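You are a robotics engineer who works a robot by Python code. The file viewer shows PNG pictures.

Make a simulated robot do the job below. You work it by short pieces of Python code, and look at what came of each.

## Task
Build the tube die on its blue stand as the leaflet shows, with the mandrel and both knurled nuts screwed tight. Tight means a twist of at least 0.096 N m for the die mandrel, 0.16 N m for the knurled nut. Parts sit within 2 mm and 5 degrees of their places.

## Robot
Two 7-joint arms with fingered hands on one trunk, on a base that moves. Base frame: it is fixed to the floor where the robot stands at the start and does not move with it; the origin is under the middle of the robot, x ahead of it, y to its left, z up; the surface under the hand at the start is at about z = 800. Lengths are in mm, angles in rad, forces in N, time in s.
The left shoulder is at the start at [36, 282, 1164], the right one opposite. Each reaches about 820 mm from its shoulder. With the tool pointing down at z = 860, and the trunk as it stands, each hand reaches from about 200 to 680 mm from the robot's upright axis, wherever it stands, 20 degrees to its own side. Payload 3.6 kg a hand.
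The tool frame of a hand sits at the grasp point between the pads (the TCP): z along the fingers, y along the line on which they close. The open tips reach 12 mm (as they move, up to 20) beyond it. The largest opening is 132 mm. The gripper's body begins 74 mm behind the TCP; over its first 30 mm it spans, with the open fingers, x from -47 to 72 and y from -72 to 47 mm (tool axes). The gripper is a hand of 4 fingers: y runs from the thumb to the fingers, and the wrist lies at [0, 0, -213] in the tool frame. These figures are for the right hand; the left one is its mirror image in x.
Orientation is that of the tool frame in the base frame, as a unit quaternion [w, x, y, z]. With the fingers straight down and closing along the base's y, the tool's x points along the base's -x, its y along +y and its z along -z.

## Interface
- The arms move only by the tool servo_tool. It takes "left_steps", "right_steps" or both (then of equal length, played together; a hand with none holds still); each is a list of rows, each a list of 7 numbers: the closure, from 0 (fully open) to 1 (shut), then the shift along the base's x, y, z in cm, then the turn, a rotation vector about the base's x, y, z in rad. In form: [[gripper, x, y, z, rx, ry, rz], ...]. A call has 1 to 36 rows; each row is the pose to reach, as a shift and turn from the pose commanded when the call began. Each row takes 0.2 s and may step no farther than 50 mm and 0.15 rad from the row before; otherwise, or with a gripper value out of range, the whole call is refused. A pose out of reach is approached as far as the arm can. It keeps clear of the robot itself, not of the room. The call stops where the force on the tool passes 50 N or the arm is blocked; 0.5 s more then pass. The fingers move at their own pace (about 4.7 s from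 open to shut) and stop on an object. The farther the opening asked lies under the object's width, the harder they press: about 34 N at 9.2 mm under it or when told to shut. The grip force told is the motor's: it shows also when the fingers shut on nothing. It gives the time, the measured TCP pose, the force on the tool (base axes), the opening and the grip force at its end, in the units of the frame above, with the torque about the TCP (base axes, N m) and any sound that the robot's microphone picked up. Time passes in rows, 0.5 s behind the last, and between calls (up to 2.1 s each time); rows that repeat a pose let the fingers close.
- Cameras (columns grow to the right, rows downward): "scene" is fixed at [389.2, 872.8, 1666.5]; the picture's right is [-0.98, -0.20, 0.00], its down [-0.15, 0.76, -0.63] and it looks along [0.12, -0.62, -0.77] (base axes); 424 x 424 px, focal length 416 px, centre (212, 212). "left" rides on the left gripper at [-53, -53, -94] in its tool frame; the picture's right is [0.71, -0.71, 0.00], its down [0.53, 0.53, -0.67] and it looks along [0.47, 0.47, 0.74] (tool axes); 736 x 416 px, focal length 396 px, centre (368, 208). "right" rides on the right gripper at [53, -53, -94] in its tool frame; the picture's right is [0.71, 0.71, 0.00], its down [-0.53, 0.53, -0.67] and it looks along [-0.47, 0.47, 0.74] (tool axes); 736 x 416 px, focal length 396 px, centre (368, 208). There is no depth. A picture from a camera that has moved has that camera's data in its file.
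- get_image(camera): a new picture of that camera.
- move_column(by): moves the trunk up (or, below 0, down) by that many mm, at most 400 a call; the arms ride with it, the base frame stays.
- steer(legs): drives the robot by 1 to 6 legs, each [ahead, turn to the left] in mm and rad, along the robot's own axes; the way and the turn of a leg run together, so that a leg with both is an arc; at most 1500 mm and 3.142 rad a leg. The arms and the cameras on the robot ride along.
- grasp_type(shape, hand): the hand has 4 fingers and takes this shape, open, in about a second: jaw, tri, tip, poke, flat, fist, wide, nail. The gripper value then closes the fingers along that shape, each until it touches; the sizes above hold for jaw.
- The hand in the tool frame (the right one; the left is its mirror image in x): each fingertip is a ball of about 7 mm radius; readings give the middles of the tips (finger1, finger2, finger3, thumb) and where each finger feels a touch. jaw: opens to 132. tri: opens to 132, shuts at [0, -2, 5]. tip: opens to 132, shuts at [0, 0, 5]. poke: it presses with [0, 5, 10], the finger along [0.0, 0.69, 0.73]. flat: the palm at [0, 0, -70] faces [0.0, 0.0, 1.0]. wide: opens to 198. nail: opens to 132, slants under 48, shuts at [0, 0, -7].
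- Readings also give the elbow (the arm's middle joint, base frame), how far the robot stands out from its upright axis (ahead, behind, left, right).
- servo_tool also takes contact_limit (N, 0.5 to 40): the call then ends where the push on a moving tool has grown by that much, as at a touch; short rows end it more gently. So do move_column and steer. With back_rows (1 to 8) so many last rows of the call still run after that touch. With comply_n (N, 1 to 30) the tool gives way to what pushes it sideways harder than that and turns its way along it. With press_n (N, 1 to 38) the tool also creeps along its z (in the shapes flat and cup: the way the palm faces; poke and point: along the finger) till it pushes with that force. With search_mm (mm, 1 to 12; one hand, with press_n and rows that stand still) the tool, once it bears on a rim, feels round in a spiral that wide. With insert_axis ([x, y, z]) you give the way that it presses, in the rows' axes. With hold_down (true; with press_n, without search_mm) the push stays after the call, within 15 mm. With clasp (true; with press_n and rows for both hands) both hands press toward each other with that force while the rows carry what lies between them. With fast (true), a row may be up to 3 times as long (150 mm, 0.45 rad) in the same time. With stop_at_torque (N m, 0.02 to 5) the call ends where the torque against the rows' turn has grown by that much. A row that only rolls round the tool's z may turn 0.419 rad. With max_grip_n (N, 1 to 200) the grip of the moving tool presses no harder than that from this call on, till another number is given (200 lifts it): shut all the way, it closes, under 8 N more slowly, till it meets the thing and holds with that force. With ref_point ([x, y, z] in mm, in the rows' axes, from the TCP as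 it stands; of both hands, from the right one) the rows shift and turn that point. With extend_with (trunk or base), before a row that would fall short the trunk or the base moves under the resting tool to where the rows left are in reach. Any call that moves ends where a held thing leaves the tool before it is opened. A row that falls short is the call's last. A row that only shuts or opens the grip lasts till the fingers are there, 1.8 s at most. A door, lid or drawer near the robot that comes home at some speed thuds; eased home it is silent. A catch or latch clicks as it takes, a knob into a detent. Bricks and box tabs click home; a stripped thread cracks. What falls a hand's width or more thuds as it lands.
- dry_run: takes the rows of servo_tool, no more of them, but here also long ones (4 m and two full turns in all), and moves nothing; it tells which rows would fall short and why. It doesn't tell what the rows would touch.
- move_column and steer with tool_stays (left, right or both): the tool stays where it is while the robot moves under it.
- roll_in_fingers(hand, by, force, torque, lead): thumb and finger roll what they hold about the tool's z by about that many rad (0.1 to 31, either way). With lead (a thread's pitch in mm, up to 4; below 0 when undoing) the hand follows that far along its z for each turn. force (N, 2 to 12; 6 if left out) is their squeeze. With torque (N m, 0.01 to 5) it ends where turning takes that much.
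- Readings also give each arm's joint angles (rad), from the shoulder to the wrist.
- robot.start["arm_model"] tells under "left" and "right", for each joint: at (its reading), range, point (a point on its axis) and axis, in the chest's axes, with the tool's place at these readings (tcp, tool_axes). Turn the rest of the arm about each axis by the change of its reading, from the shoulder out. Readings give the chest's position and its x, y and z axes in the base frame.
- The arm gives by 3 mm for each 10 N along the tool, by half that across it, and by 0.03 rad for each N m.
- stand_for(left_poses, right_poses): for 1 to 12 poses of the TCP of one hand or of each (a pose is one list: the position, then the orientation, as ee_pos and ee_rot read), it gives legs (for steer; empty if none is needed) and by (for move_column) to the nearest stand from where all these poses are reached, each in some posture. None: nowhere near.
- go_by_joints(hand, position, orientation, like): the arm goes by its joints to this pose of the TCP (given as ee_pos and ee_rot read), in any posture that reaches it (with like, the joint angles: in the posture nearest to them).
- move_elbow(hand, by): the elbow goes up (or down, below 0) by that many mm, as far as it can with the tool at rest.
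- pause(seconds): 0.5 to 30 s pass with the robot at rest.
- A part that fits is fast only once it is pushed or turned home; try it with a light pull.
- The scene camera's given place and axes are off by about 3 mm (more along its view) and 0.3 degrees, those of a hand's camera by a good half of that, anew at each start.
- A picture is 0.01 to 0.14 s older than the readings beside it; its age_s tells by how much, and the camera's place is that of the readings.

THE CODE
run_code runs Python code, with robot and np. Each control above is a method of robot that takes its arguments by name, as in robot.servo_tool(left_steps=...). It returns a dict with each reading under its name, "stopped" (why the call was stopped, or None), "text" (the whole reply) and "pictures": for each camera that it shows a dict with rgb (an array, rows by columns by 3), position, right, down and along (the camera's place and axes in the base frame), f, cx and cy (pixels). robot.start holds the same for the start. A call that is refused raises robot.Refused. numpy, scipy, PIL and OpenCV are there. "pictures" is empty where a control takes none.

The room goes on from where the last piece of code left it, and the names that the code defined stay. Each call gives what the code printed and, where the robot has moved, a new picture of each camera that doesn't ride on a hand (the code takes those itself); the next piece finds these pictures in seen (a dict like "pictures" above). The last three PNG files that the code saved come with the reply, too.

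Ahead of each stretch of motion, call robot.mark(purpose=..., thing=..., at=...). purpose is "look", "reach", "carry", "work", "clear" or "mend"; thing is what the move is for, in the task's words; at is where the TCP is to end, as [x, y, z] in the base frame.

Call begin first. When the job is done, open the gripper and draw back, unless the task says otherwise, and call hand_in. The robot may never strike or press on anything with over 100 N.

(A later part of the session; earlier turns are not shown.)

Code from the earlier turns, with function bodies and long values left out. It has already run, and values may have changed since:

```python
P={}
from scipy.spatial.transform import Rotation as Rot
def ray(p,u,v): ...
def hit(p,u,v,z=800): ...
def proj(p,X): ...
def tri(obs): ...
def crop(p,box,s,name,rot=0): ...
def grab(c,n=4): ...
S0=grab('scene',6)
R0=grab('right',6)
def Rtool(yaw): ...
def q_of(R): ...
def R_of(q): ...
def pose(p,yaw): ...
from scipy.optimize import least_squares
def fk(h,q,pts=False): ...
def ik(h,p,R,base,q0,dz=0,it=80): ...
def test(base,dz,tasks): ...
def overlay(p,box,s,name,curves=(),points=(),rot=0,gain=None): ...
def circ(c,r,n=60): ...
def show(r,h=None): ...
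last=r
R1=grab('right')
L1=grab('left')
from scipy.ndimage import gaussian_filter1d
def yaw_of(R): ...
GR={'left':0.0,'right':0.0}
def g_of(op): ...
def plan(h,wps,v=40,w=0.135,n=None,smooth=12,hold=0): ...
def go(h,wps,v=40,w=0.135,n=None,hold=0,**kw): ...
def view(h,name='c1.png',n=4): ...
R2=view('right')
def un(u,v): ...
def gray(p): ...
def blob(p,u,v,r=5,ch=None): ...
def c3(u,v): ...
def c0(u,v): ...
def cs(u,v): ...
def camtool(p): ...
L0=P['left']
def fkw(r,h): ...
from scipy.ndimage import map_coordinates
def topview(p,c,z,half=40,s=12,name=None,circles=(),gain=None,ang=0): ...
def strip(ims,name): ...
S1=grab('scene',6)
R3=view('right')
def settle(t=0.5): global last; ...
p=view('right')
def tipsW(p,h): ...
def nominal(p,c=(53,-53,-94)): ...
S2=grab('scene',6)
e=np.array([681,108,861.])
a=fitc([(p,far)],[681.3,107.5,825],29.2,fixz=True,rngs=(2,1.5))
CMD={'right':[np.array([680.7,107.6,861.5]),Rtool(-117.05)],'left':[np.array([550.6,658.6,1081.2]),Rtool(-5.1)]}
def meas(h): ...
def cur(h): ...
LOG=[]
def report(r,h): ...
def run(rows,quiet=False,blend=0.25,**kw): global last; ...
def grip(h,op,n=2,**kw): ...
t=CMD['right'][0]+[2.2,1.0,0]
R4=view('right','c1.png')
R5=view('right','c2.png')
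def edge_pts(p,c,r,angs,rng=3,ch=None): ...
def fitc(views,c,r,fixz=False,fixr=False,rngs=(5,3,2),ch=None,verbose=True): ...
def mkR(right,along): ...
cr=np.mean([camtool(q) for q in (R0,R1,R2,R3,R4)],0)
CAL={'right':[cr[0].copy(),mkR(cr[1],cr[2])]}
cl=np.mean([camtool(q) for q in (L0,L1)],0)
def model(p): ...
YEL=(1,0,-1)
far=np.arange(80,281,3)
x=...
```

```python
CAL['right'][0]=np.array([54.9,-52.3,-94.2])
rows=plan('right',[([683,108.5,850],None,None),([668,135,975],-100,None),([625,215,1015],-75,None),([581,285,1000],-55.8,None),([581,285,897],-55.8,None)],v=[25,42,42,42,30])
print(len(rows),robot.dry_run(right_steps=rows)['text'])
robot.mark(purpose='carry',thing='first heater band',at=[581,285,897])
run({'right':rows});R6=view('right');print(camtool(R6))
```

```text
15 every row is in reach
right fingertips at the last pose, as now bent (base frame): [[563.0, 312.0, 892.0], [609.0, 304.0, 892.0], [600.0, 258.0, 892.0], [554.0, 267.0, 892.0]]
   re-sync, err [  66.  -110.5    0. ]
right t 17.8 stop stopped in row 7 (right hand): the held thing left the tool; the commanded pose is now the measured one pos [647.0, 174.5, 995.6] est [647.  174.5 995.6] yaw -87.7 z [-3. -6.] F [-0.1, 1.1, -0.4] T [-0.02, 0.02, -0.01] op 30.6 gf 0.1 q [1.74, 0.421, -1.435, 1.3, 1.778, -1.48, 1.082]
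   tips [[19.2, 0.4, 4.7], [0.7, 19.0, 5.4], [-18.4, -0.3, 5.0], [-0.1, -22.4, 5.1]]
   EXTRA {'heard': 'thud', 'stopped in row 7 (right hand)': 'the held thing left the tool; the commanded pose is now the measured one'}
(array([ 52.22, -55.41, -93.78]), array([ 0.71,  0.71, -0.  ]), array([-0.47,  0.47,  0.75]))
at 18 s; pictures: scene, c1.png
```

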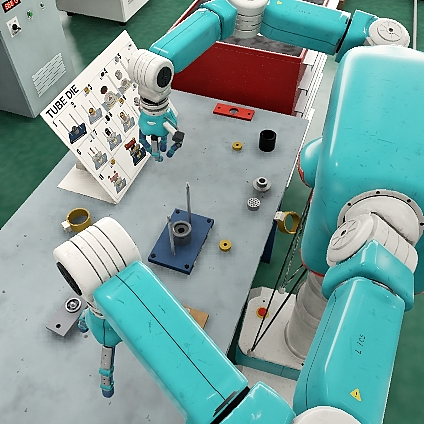

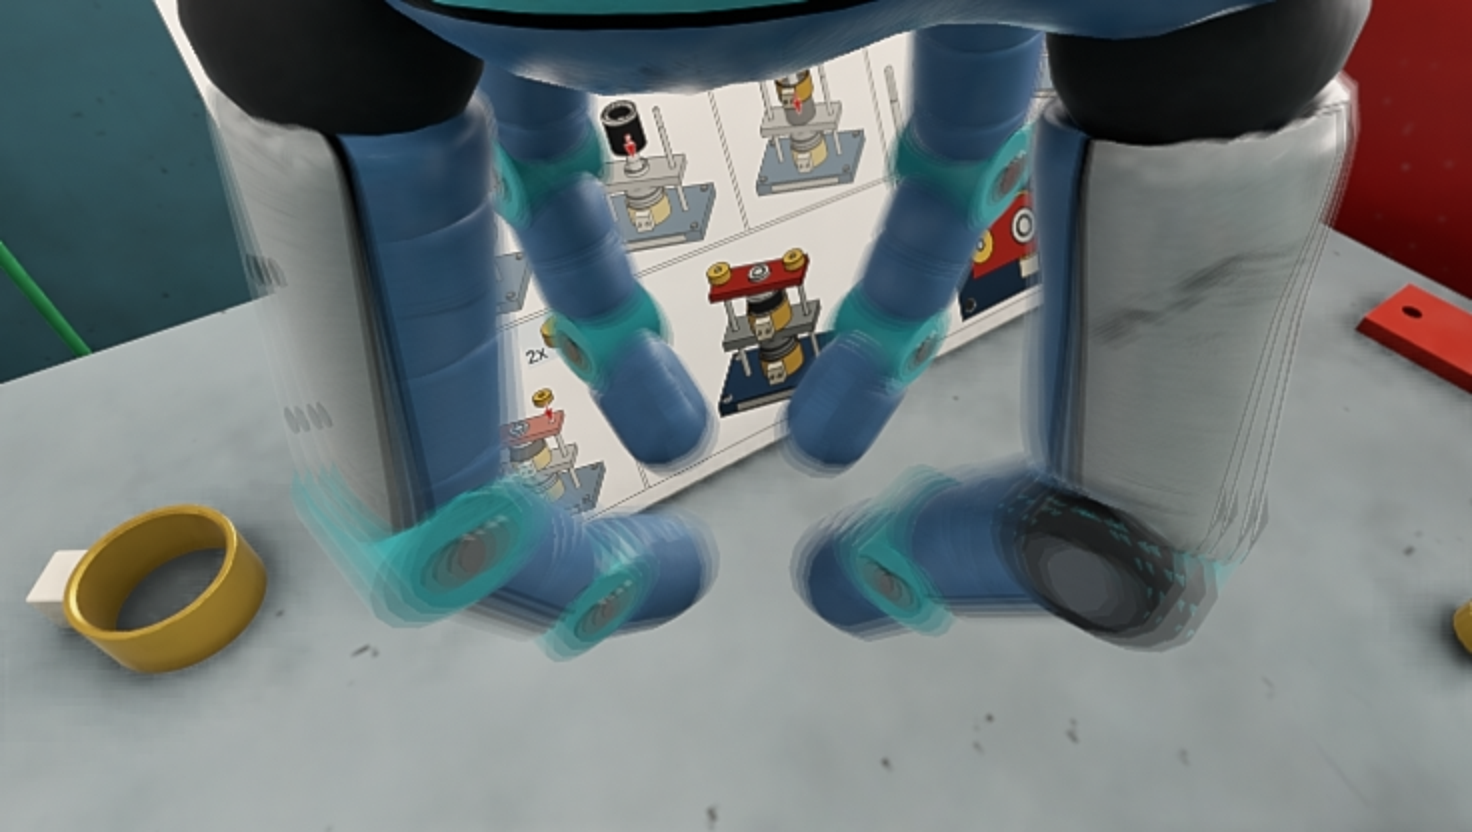

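```python
Sa=seen['scene']
S3=grab('scene',1)
crop(Sa,(220,150,360,380),5,'c1.png');crop(S3,(220,150,360,380),5,'c2.png');crop(S3,(0,0,424,424),3,'c3.png')
print(np.array(rows).round(2));print(last['text'])
```

```text
[[  1.    -0.01   0.02   1.24   0.    -0.     0.  ]
 [  1.    -0.17   0.31   4.19   0.    -0.     0.04]
 [  1.    -0.6    1.06   8.     0.    -0.     0.13]
 [  1.    -1.08   1.92  11.95   0.    -0.     0.24]
 [  1.    -1.76   3.15  15.23   0.    -0.     0.35]
 [  1.    -2.93   5.32  16.86   0.    -0.     0.48]
 [  1.    -4.22   7.72  18.07   0.    -0.     0.61]
 [  1.    -5.56  10.17  19.07   0.    -0.     0.74]
 [  1.    -7.15  12.8   19.06   0.    -0.     0.87]
 [  1.    -8.84  15.5   18.46   0.    -0.     1.  ]
 [  1.   -10.01  17.36  17.12   0.    -0.     1.09]
 [  1.   -10.2   17.66  14.45   0.    -0.     1.1 ]
 [  1.   -10.2   17.66  11.54   0.    -0.     1.1 ]
 [  1.   -10.2   17.66   8.91   0.    -0.     1.1 ]
 [  1.   -10.2   17.66   7.74   0.    -0.     1.1 ]]
clock: 17.8
left_ee_pos: [551.0, 659.7, 1082.6]
left_ee_rot: [-0.001, 0.044, 0.999, 0.0]
left_ft_force: [0.1, -0.2, 0.1]
left_wrist_torque: [0.01, 0.02, -0.04]
left_opening: 131.8
left_grasp_force: 0.2
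left_shape: jaw
left_fingertips: [[-73.3, 0.4, 4.6], [-0.1, 73.1, 4.9], [72.7, 0.2, 5.0], [0.1, -72.8, 4.3]]
left_joint angles: [0.588, 1.728, -0.232, 1.96, -1.281, 1.784, -1.037]
left_elbow: [304.3, 798.8, 1228.2]
right_ee_pos: [647.0, 174.5, 995.6]
right_ee_rot: [0.001, 0.693, 0.721, -0.003]
right_ft_force: [-0.1, 1.1, -0.4]
right_wrist_torque: [-0.02, 0.02, -0.01]
right_opening: 30.6
right_grasp_force: 0.1
right_shape: jaw
right_fingertips: [[19.2, 0.4, 4.7], [0.7, 19.0, 5.4], [-18.4, -0.3, 5.0], [-0.1, -22.4, 5.1]]
right_joint angles: [1.74, 0.421, -1.435, 1.3, 1.778, -1.48, 1.082]
right_elbow: [495.9, -70.7, 1232.7]
right joints allow a turn about the tool's z of: [1.92, -4.014]
trunk travel left (down, up): [-437.0, 239.0]
robot x, y, heading: [167.0, 225.8, -0.091]
stands out: [538.0, 260.0, 654.0, 350.0]
chest position: [171.6, 225.5, 1160.3]
chest axes: [[0.9959, -0.0873, -0.0253], [0.0874, 0.9962, -0.0005], [0.0253, -0.0017, 0.9997]]
heard: thud
stopped in row 7 (right hand): the held thing left the tool; the commanded pose is now the measured one
at 20 s; pictures: c1.png, c2.png, c3.png
```

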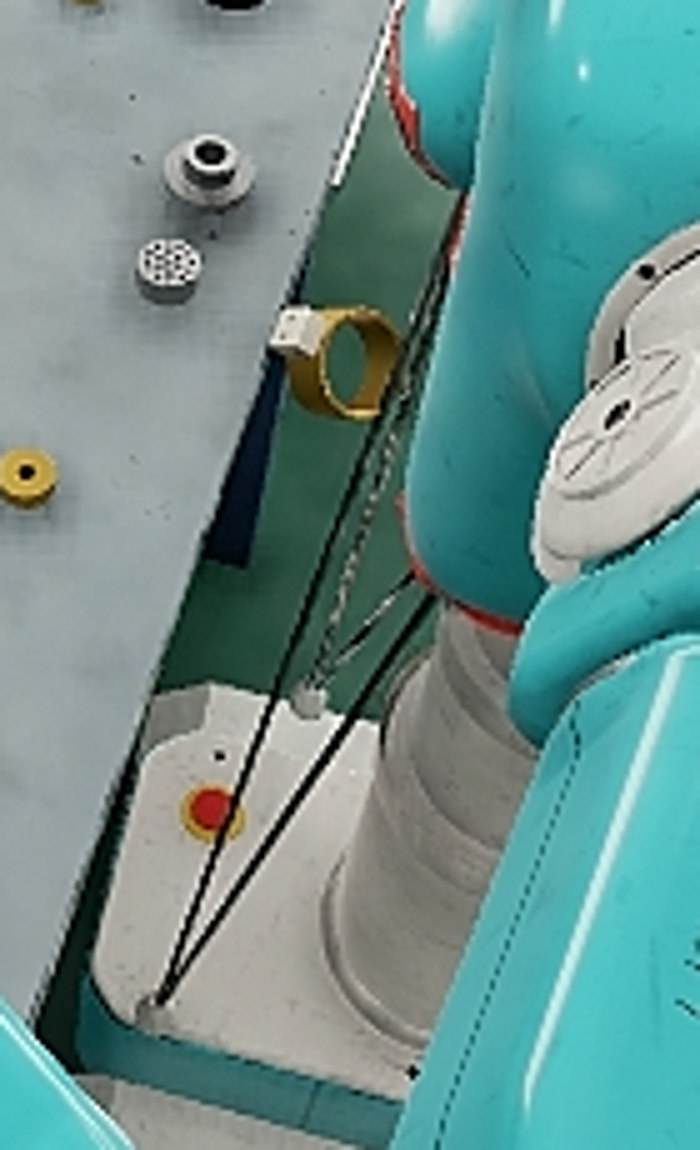

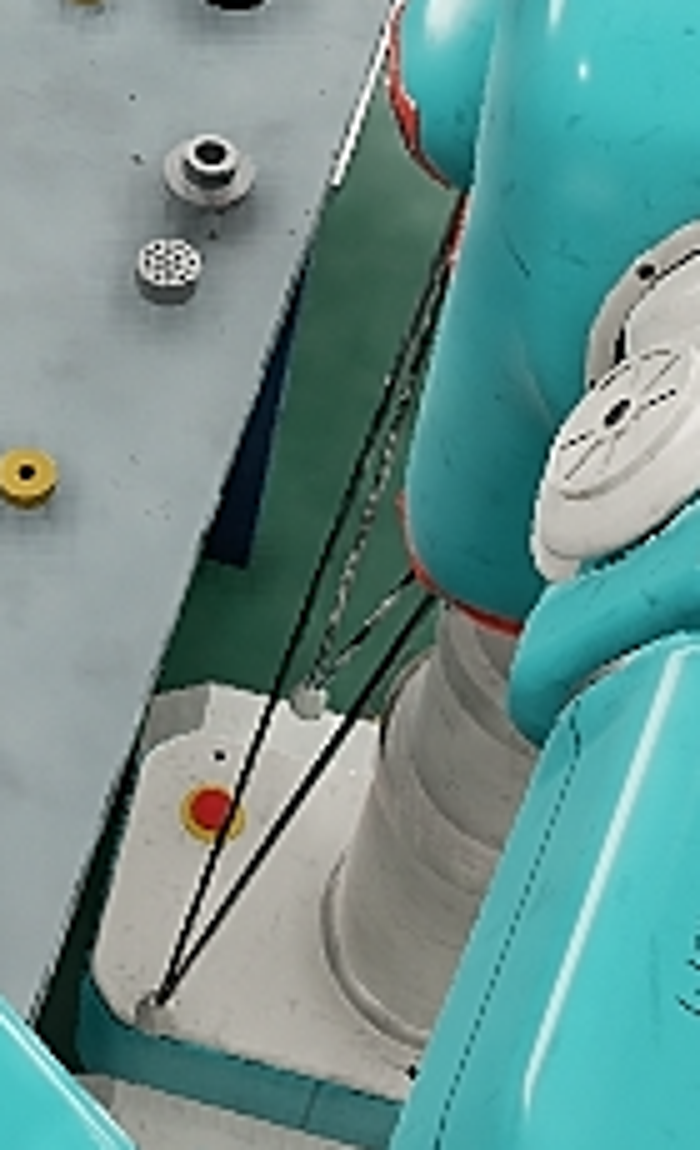

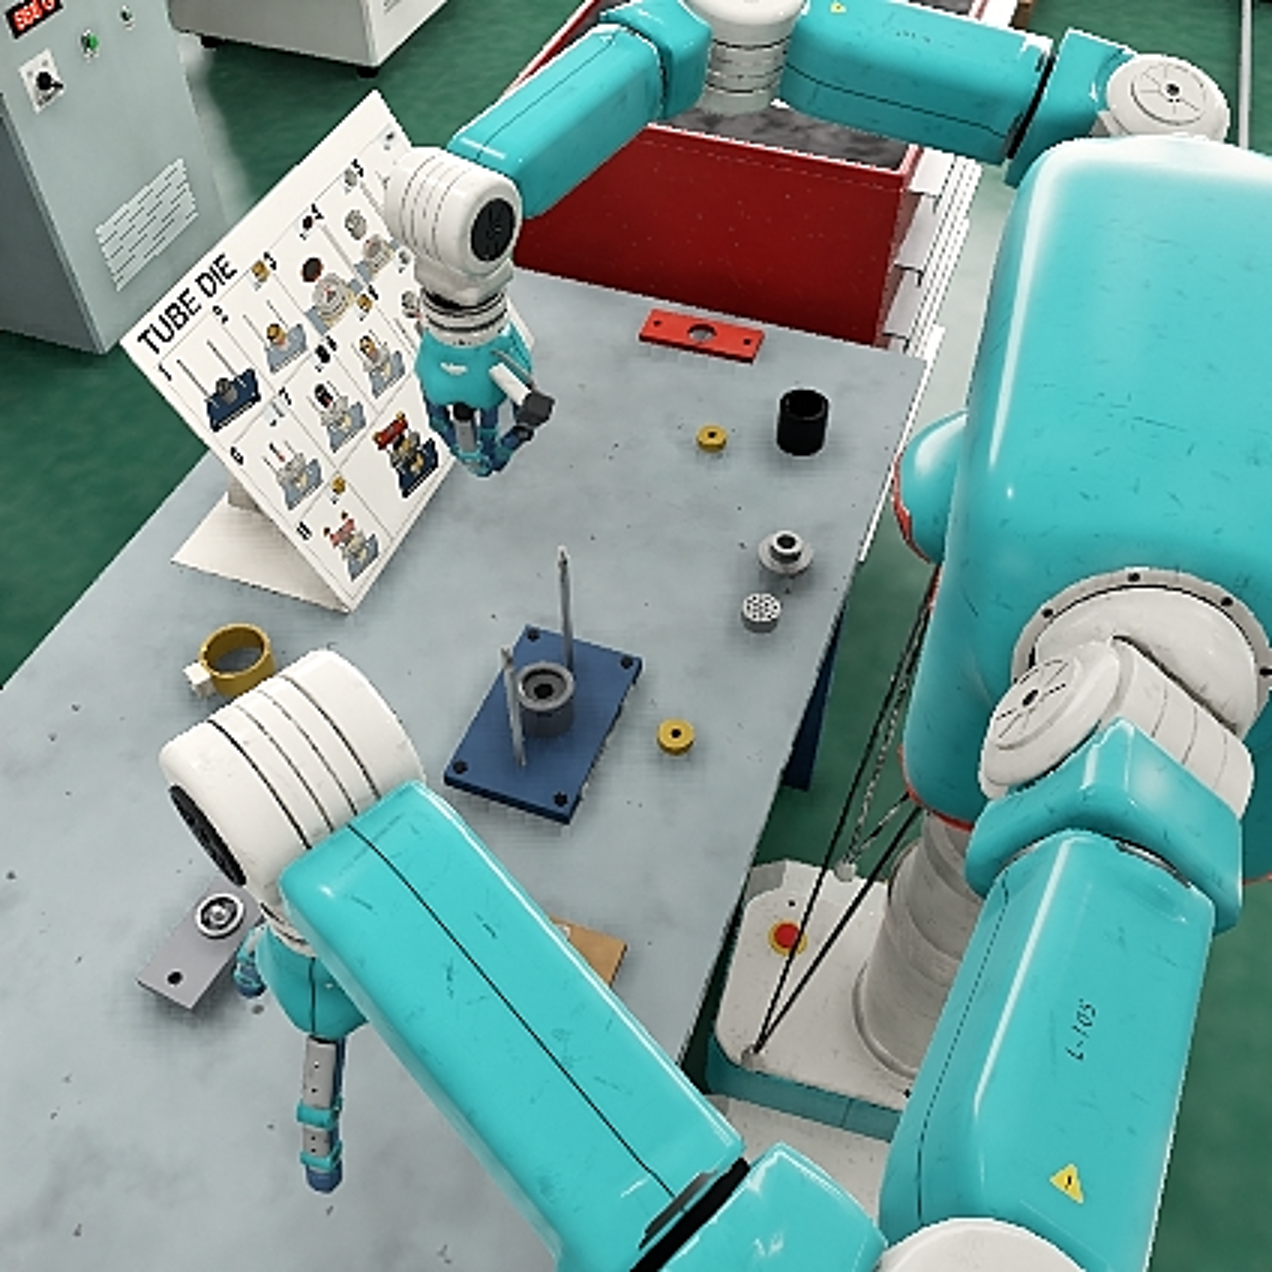

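```python
print([repr(x[0]) for x in rows])
S3=grab('scene',8)
crop(S3,(270,270,320,320),20,'c1.png')
for z in (15,30,60,150,200): print(z,hit(S3,295,293.6,z))
d=np.abs(S3['rgb'].astype(int)-S1['rgb']).sum(2)
crop(np.clip(d*2,0,255).astype(np.uint8),(0,0,424,424),3,'c2.png')
for a in [(900,175),(500,100),(880,342),(905,350)]:
    print(a,[hit(S3,a[0]/3,a[1]/3,z).round() for z in (0,400,700,850,950)])
```

```text
['1.0', '1.0', '1.0', '1.0', '1.0', '1.0', '1.0', '1.0', '1.0', '1.0', '1.0', '1.0', '1.0', '1.0', '1.0']
15 [201.88 -64.91  15.  ]
30 [203.58 -56.39  30.  ]
60 [206.99 -39.36  60.  ]
150 [217.19  11.74 150.  ]
200 [222.87  40.13 200.  ]
(900, 175) [array([  303., -2034.,     0.]), array([  324., -1336.,   400.]), array([ 339., -813.,  700.]), array([ 347., -551.,  850.]), array([ 352., -377.,  950.])]
(500, 100) [array([ 1370., -2197.,     0.]), array([ 1135., -1460.,   400.]), array([ 958., -908.,  700.]), array([ 870., -631.,  850.]), array([ 811., -447.,  950.])]
(880, 342) [array([  302., -1360.,     0.]), array([ 323., -824.,  400.]), array([ 339., -422.,  700.]), array([ 347., -221.,  850.]), array([352., -87., 950.])]
(905, 350) [array([  248., -1343.,     0.]), array([ 282., -811.,  400.]), array([ 307., -412.,  700.]), array([ 320., -213.,  850.]), array([329., -80., 950.])]
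at 20 s; pictures: c1.png, c2.png
```

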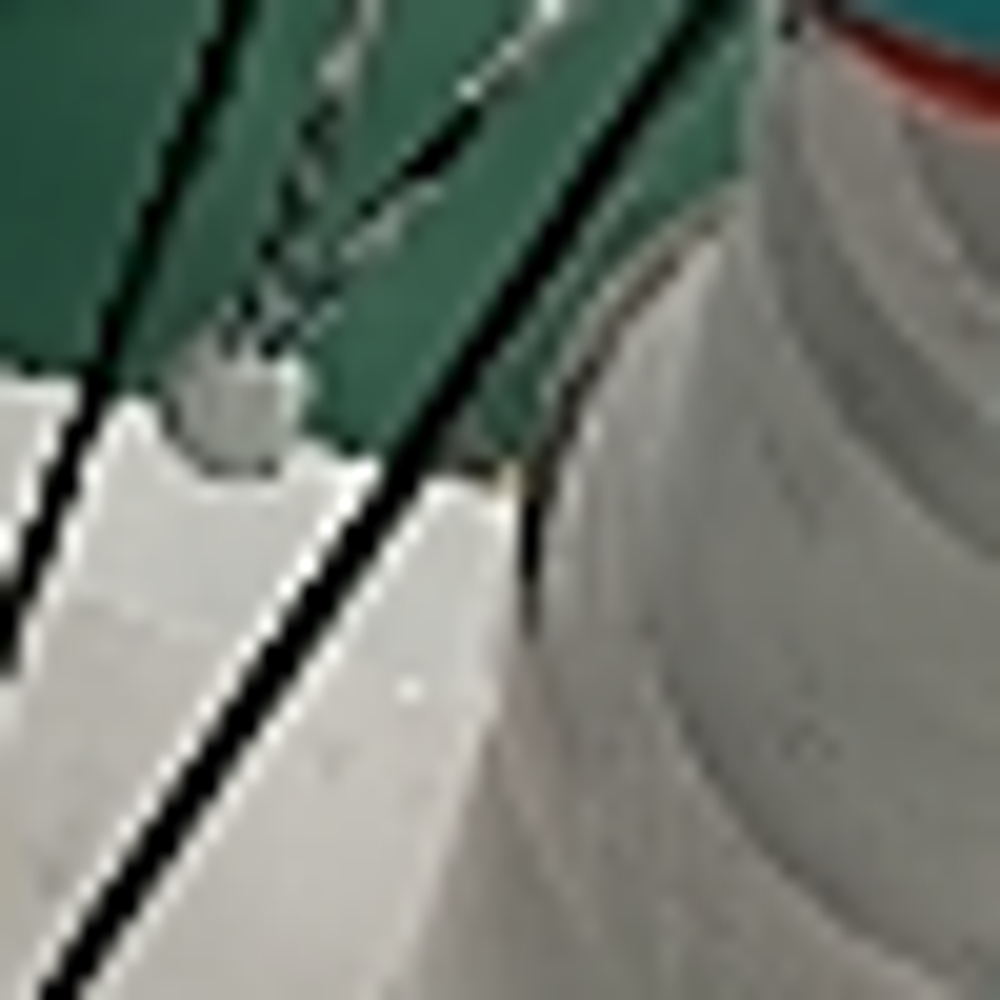

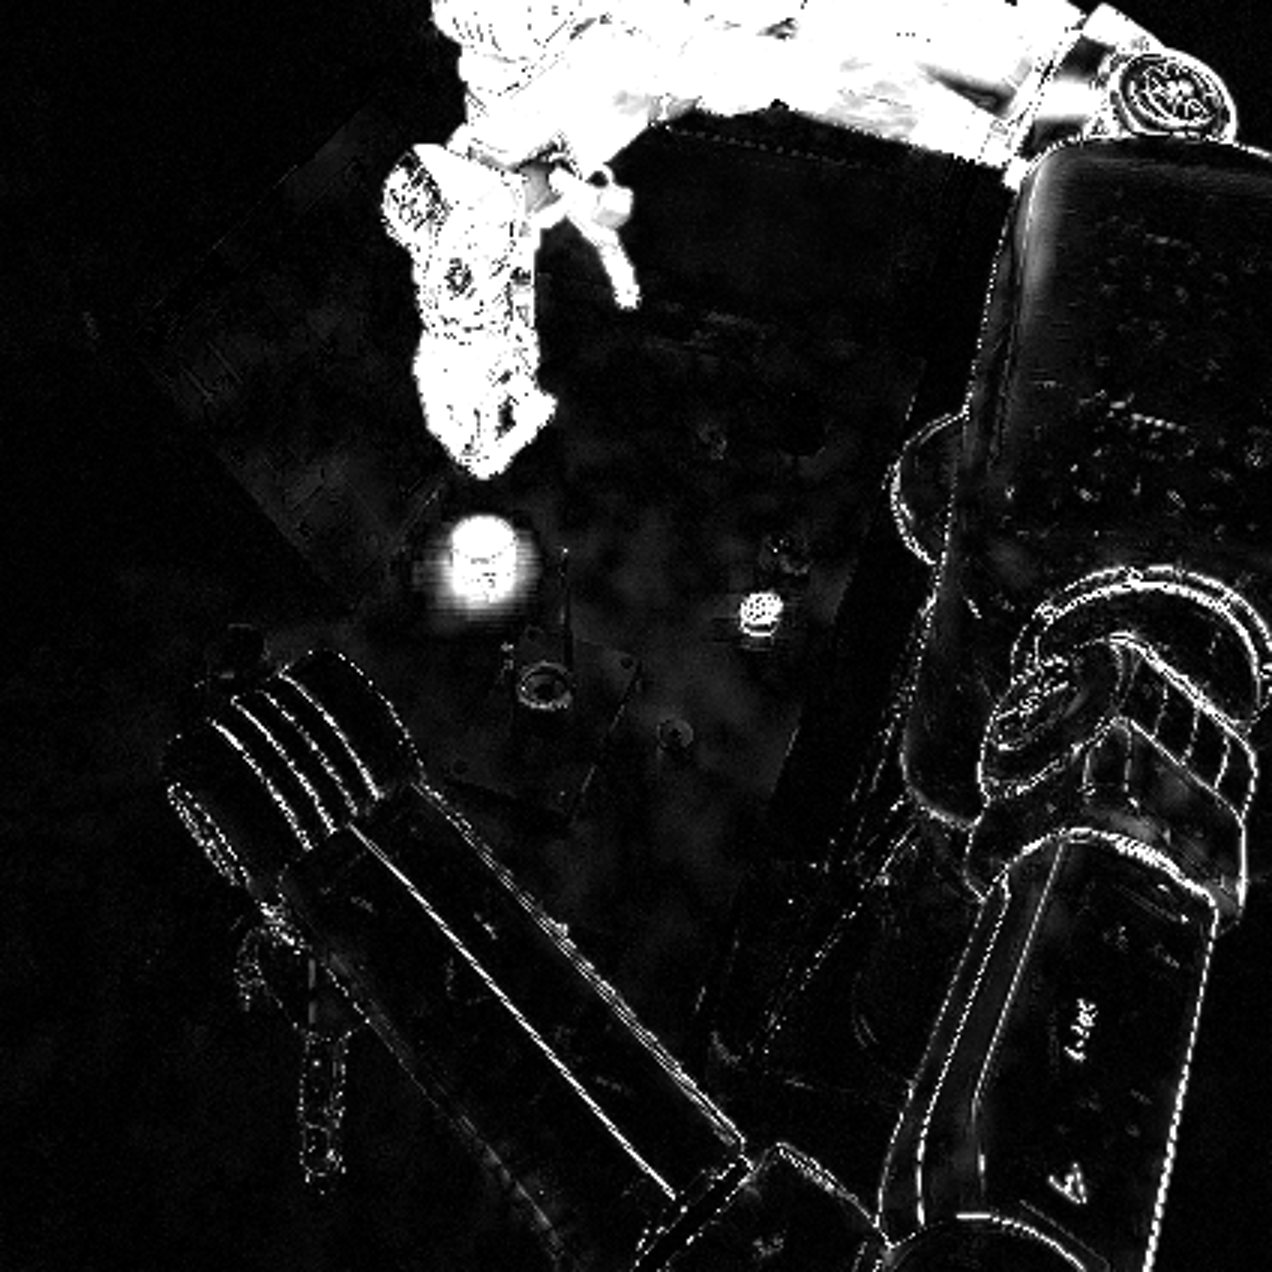

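```python
GR['right']=1.0
rows=plan('right',[([520,-120,1030],-50,60),([340,-330,1010],0,120),([210,-370,960],40,120)],v=42)
print(len(rows));d=robot.dry_run(right_steps=rows);print(d['text'])
```

```text
21
right hand would fall short: row 19, 20, 21 (row 19: joint 2 at its end (1 is at the shoulder); short by 8.0 mm and 0.035 rad; another posture of the arm reaches the last pose; with extend_with the robot looks for a place from which the rows are in reach)
right fingertips at the last pose, as now bent (base frame): [[204.0, -374.0, 953.0], [204.0, -365.0, 952.0], [213.0, -367.0, 953.0], [214.0, -377.0, 953.0]]
at 20 s; pictures: scene
```

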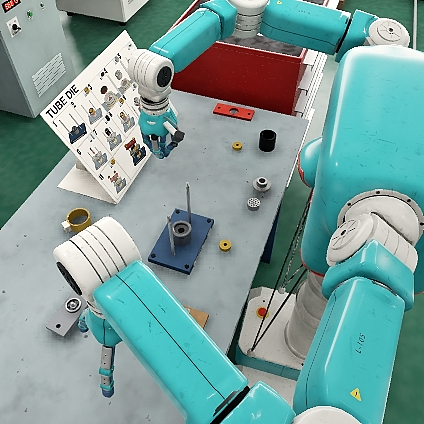

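```python
rows=plan('right',[([500,-130,1020],-25,80),([280,-340,1000],50,110)],v=42)
d=robot.dry_run(right_steps=rows);print(len(rows),d['text'])
if 'every row' in d['text']:
    robot.mark(purpose='mend',thing='fallen heater band (find it)',at=[280,-340,1000])
    run({'right':rows});R7=view('right')
```

```text
20 every row is in reach
right fingertips at the last pose, as now bent (base frame): [[275.0, -345.0, 993.0], [273.0, -336.0, 992.0], [283.0, -336.0, 993.0], [285.0, -346.0, 993.0]]
right t 24.9 stop None pos [279.9, -340.4, 998.5] est [ 280.  -340.1  999.6] yaw 49.8 z [-9.  0.] F [1.3, -0.3, 0.1] T [0.01, 0.03, 0.02] op 110.0 gf 0.1 q [1.347, 2.515, -1.627, 2.288, 1.827, -1.276, -2.538]
   tips [[60.6, -0.2, 5.7], [0.0, 61.3, 6.0], [-61.1, -0.5, 6.0], [0.5, -60.7, 5.9]]
at 25 s; pictures: scene, c1.png
```

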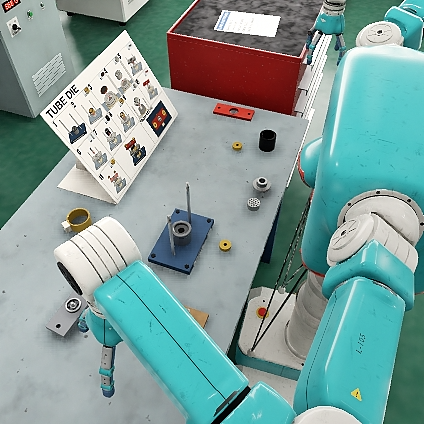

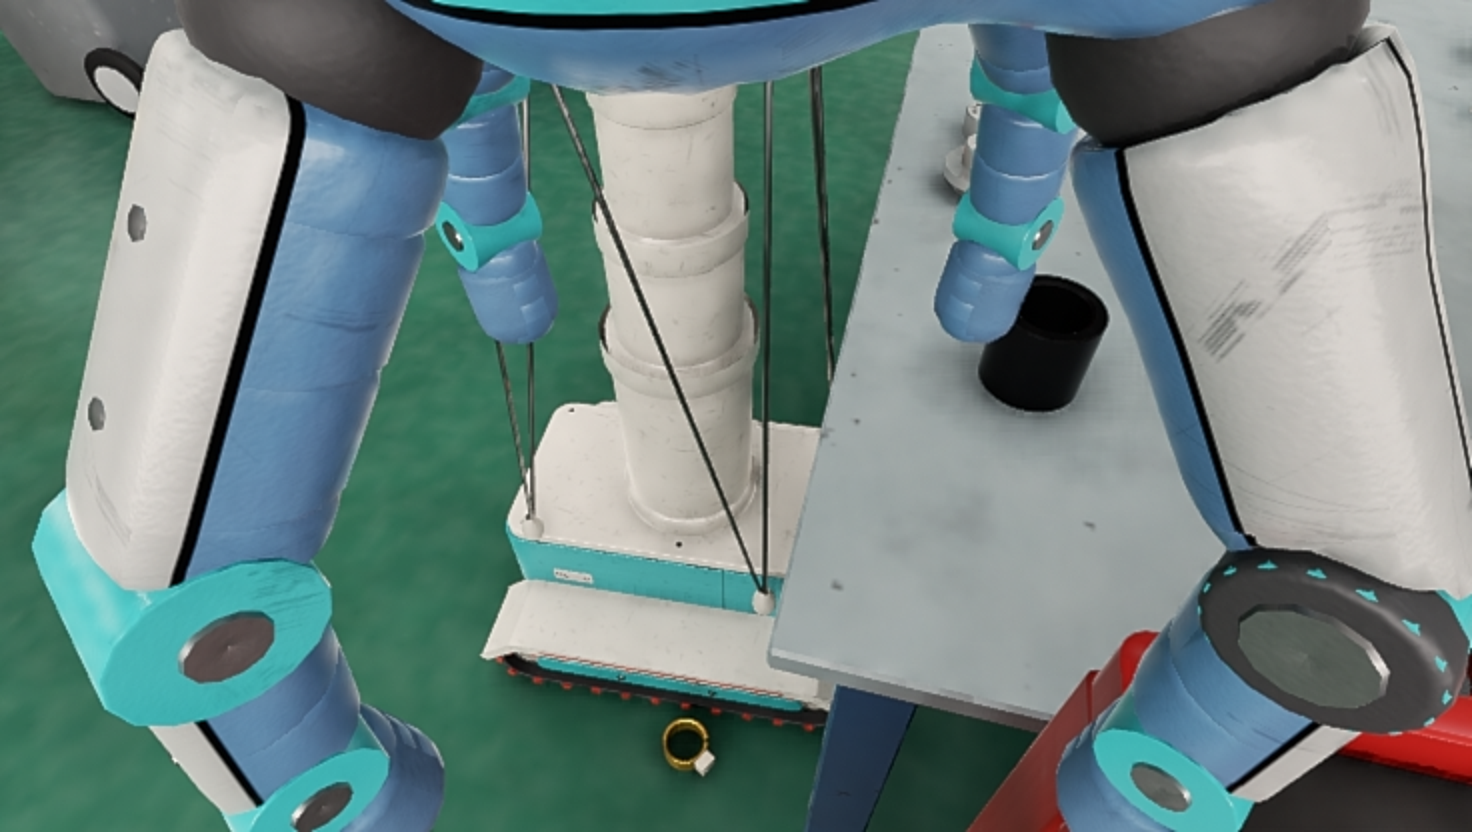

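```python
m=model(R7)
crop(R7,(340,10,440,90),12,'c1.png',180)
print('ring',hit(m,*un(686,742),28),hit(R7,*un(686,742),28),'term',hit(m,*un(704,763),25))
for a in [(511,670),(625,694),(718,712),(808,728)]: print('track',hit(m,*un(*a),5))
for z in (80,120,160): print('fender',z,hit(m,*un(482,656),z),hit(m,*un(505,652),z),hit(m,*un(790,698),z),hit(m,*un(828,712),z))
print('table corner',hit(m,*un(770,650),800))
print('cab',hit(m,*un(1130,635),850),hit(m,*un(1130,635),800),tri([(m,*un(1135,635)),(S3,900/3,175/3)]))
topview(m,[205,-40],28,80,6,'c2.png',circles=[26,30])
```

```text
ring [184.11 -44.89  28.  ] [180.72 -44.93  28.  ] term [210.6  -68.44  25.  ]
track [-81.14  42.12   5.  ]
track [88.1 21.4  5. ]
track [220.78   7.3    5.  ]
track [345.26  -4.01   5.  ]
fender 80 [-100.46   26.57   80.  ] [-71.07  34.86  80.  ] [316.74   4.46  80.  ] [366.19  -9.7   80.  ]
fender 120 [-85.25   9.12 120.  ] [-57.02  17.08 120.  ] [315.48 -12.12 120.  ] [362.99 -25.72 120.  ]
fender 160 [-70.05  -8.33 160.  ] [-42.98  -0.7  160.  ] [314.22 -28.71 160.  ] [359.78 -41.74 160.  ]
table corner [ 285.48 -275.43  800.  ]
cab [ 403.68 -283.86  850.  ] [ 428.04 -256.8   800.  ] (array([ 350.67, -346.7 ,  966.1 ]), [array([-8. , -0.9]), array([0.7, 0.4])])
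at 25 s; pictures: c1.png, c2.png
```

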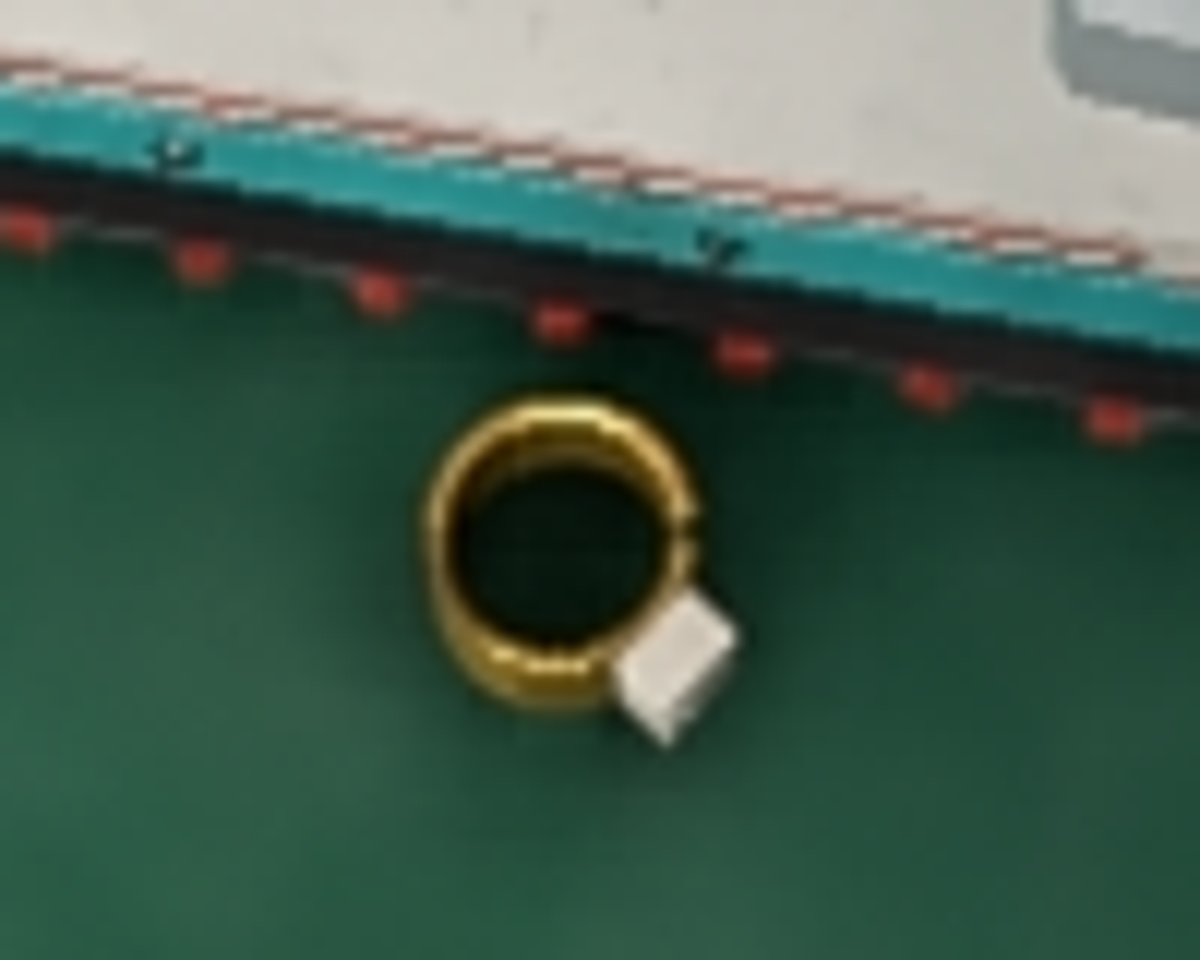

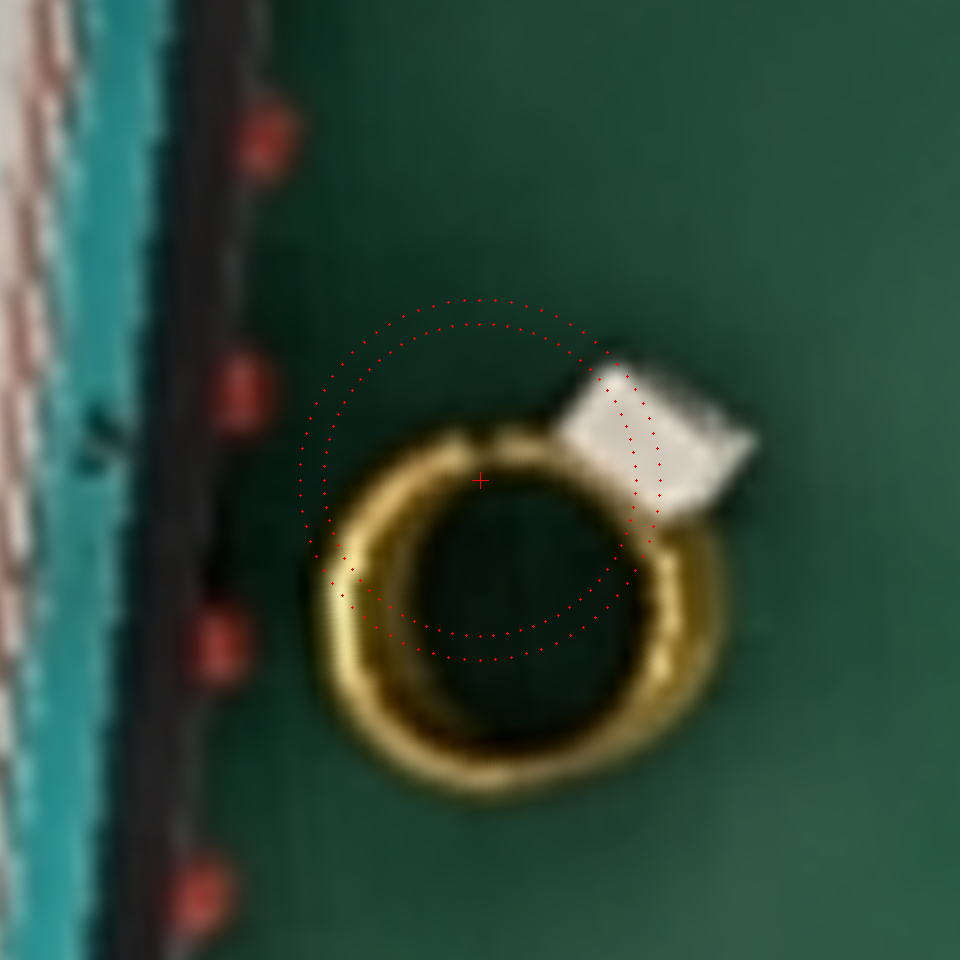

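```python
ims=[]
for q in (m,P['left'],S0):
    im=topview(q,[-150,255],0,700,0.35,circles=[340]);ims.append(im)
strip(ims,'c1.png')
print(robot.stand_for(right_poses=[pose([183,-44,20],94),pose([183,-44,200],94)])['text'])
for dback in (290,320):
  b=[167-dback*np.cos(.091),225.8+dback*np.sin(.091),-.091];q=last['right_joint angles']
  for z,dz in ((900,0),(650,0),(215,-435),(18,-435)):
    q,e,er,el=ik('right',[183,-44,z],Rtool(94),b,q,dz);print(dback,z,q,round(e,1),round(er,3),el)
```

```text
legs: [[0.0, -0.785], [-106.1, 0.0], [0.0, 0.785]]
by: -400.0
290 900 [ 1.35  1.3  -1.51  2.33  1.45 -1.26 -1.98] 0.0 0.0 [  64.14 -291.97 1203.15]
290 650 [ 0.85  0.91 -1.61  1.8   0.94 -0.99 -2.03] 0.0 0.0 [  73.91 -249.71 1034.77]
290 215 [ 0.84  0.91 -1.6   1.8   0.94 -1.   -2.03] 0.0 0.0 [  72.25 -250.13  598.2 ]
290 18 [ 0.65  0.39 -1.76  0.77  1.19 -0.55 -2.46] 0.0 0.0 [  62.04 -120.36  482.46]
320 900 [ 1.36  1.26 -1.51  2.21  1.49 -1.26 -2.06] 0.0 0.0 [  45.07 -282.22 1202.24]
320 650 [ 0.9   0.88 -1.62  1.7   1.03 -0.96 -2.1 ] 0.0 0.0 [  59.24 -236.68 1039.85]
320 215 [ 0.9   0.88 -1.62  1.7   1.03 -0.97 -2.11] 0.0 0.0 [  58.2  -237.    603.77]
320 18 [ 0.65  0.29 -1.68  0.55  1.37 -0.57 -2.73] 0.0 0.0 [ 36.45 -87.91 476.53]
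at 25 s; pictures: scene, c1.png
```

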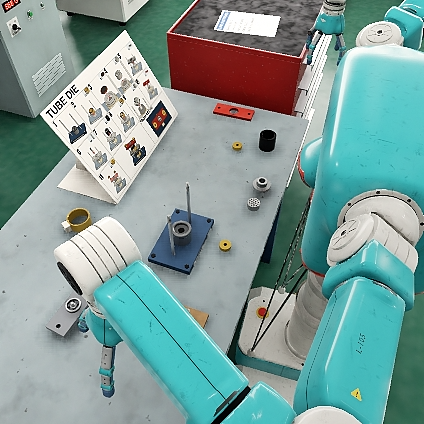

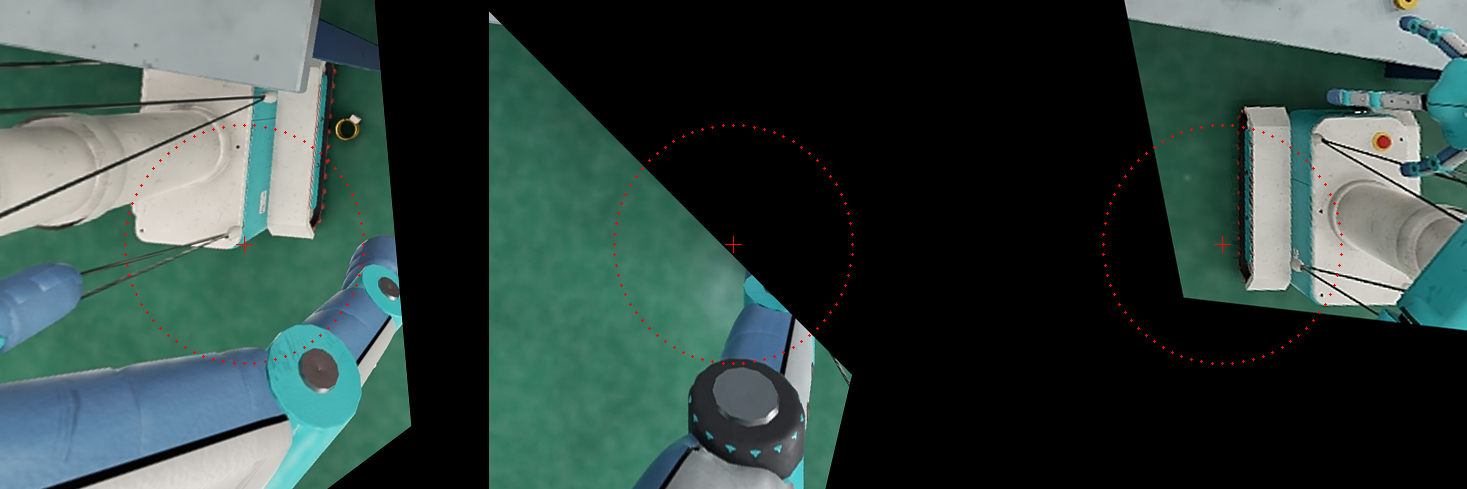

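```python
def resync(r):
    global last
    last=r;LOG.append(r)
    for h in CMD: CMD[h]=list(meas(h))
    print('t',r['clock'],'stop',r['stopped'],'base',r['robot x, y, heading'],'trunk',r['trunk travel left (down, up)'],'L',r['left_ee_pos'],r['left_elbow'],'R',r['right_ee_pos'],r['right_elbow'],r.get('heard'))
robot.mark(purpose='mend',thing='fallen heater band',at=[178,-44,215])
resync(robot.steer(legs=[[-310,0]],tool_stays='right'))
rows=plan('right',[([185,-130,930],80,86),([178,-44,650],94,86)],v=42)
d=robot.dry_run(right_steps=rows);print(len(rows),d['text'])
R8=view('right')
```

```text
t 31.7 stop None base [-142.4, 253.9, -0.093] trunk [-437.0, 239.0] L [247.5, 684.8, 1082.3] [7.6, 826.1, 1224.7] R [276.2, -341.6, 996.4] [-10.5, -310.8, 1241.1] None
14 every row is in reach
right fingertips at the last pose, as now bent (base frame): [[182.0, -105.0, 646.0], [117.0, -48.0, 646.0], [174.0, 17.0, 646.0], [239.0, -40.0, 646.0]]
at 32 s; pictures: scene, c1.png
```

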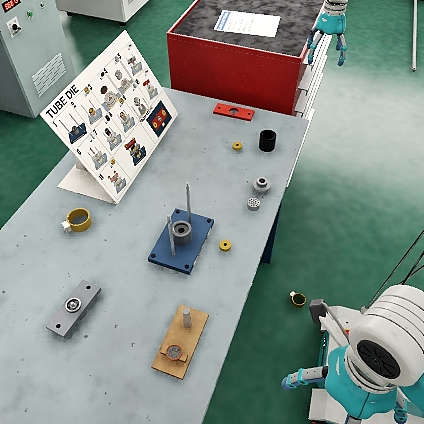

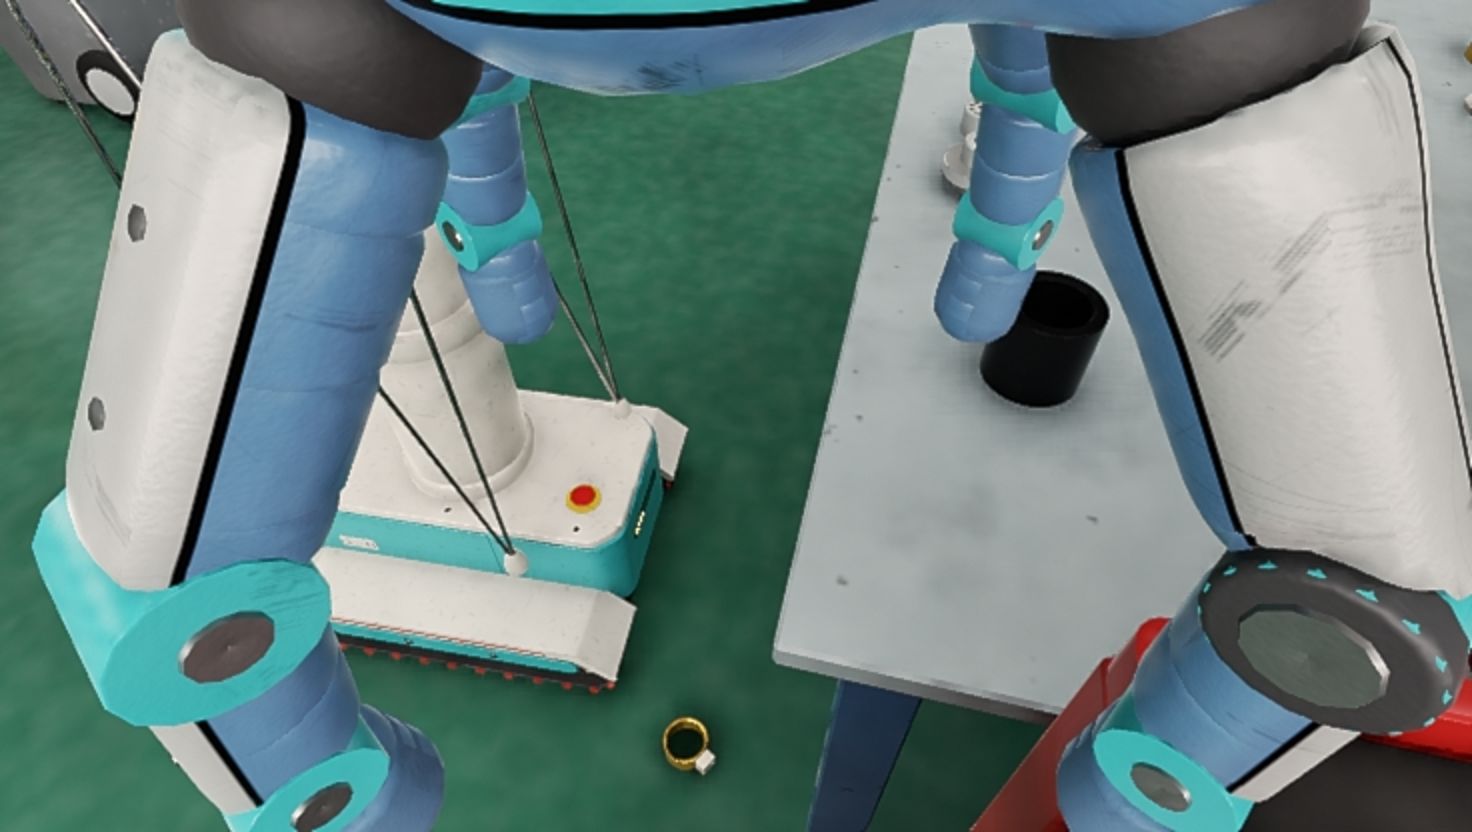

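```python
S4=grab('scene',6)
robot.mark(purpose='mend',thing='fallen heater band',at=[178,-44,225])
r=run({'right':rows})
if not r['stopped']:
    resync(robot.move_column(by=-400))
R9=view('right');print(camtool(R9))
```

```text
right t 34.9 stop None pos [179.0, -42.7, 651.7] est [178.2 -43.7 650.4] yaw 93.8 z [-0.  6.] F [-0.4, 0.5, 0.0] T [-0.01, -0.01, 0.0] op 85.5 gf 0.1 q [0.958, 0.892, -1.721, 1.752, 1.009, -0.916, -2.018]
   tips [[49.5, -0.2, 6.1], [-1.4, 49.6, 4.9], [-48.9, -0.1, 4.9], [-0.4, -50.0, 5.7]]
t 40.3 stop None base [-142.3, 253.9, -0.093] trunk [-37.0, 639.0] L [247.7, 684.7, 681.5] [-26.6, 742.8, 970.2] R [178.3, -44.0, 253.0] [107.4, -277.3, 620.4] None
(array([ 54.63, -52.42, -93.35]), array([0.71, 0.71, 0.  ]), array([-0.47,  0.47,  0.74]))
at 40 s; pictures: scene, c1.png
```

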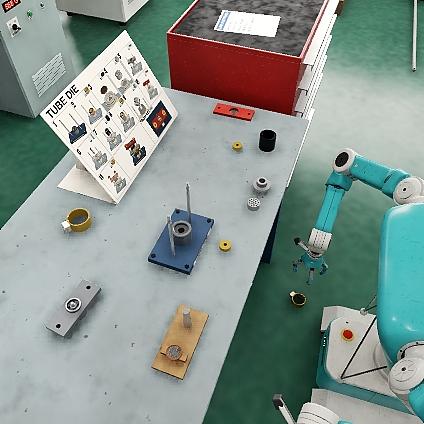

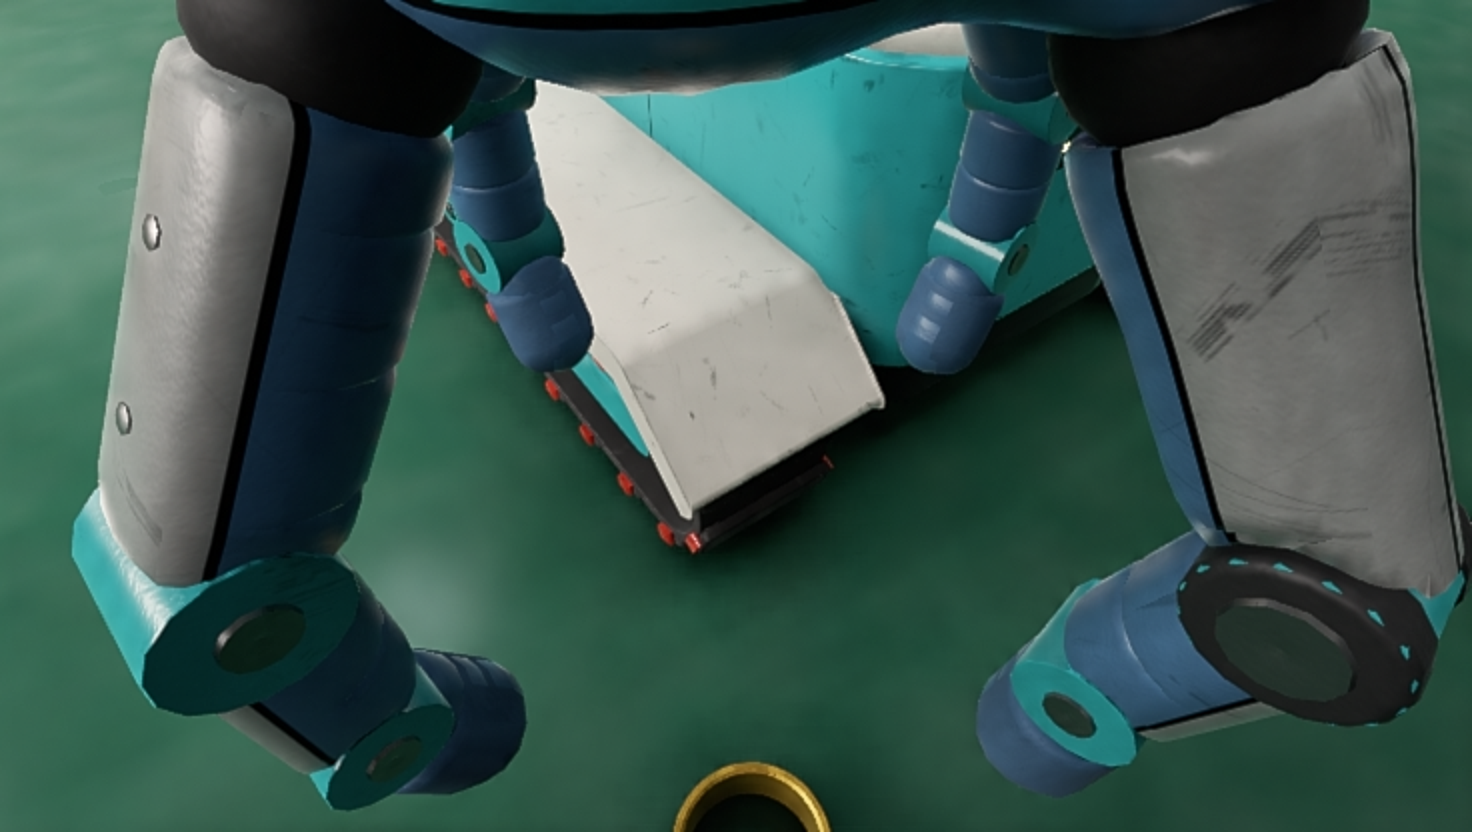

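```python
m=model(R9)
c=hit(m,*un(752,838),28);print(c)
x=fitc([(m,np.arange(100,261,3))],c,29.5,fixz=True,ch=YEL,rngs=(6,3,2))
topview(S4,x[:2],28,60,6,'c1.png',circles=[26,30]);topview(model(R8),x[:2],28,60,8,'c2.png',circles=[26,30],ang=139)
for z in (55,15):
    rows=plan('right',[([x[0],x[1],z],94,86)],v=35);print(robot.dry_run(right_steps=rows)['text'])
```

```text
[179.1  -39.39  28.  ]
fit [181.01 -41.1   28.    29.35] med 0.09 n 51
every row is in reach
right fingertips at the last pose, as now bent (base frame): [[184.0, -90.0, 48.0], [131.0, -45.0, 49.0], [177.0, 8.0, 49.0], [231.0, -38.0, 48.0]]
every row is in reach
right fingertips at the last pose, as now bent (base frame): [[184.0, -90.0, 8.0], [131.0, -45.0, 9.0], [177.0, 8.0, 9.0], [231.0, -38.0, 8.0]]
at 40 s; pictures: scene, c1.png, c2.png
```

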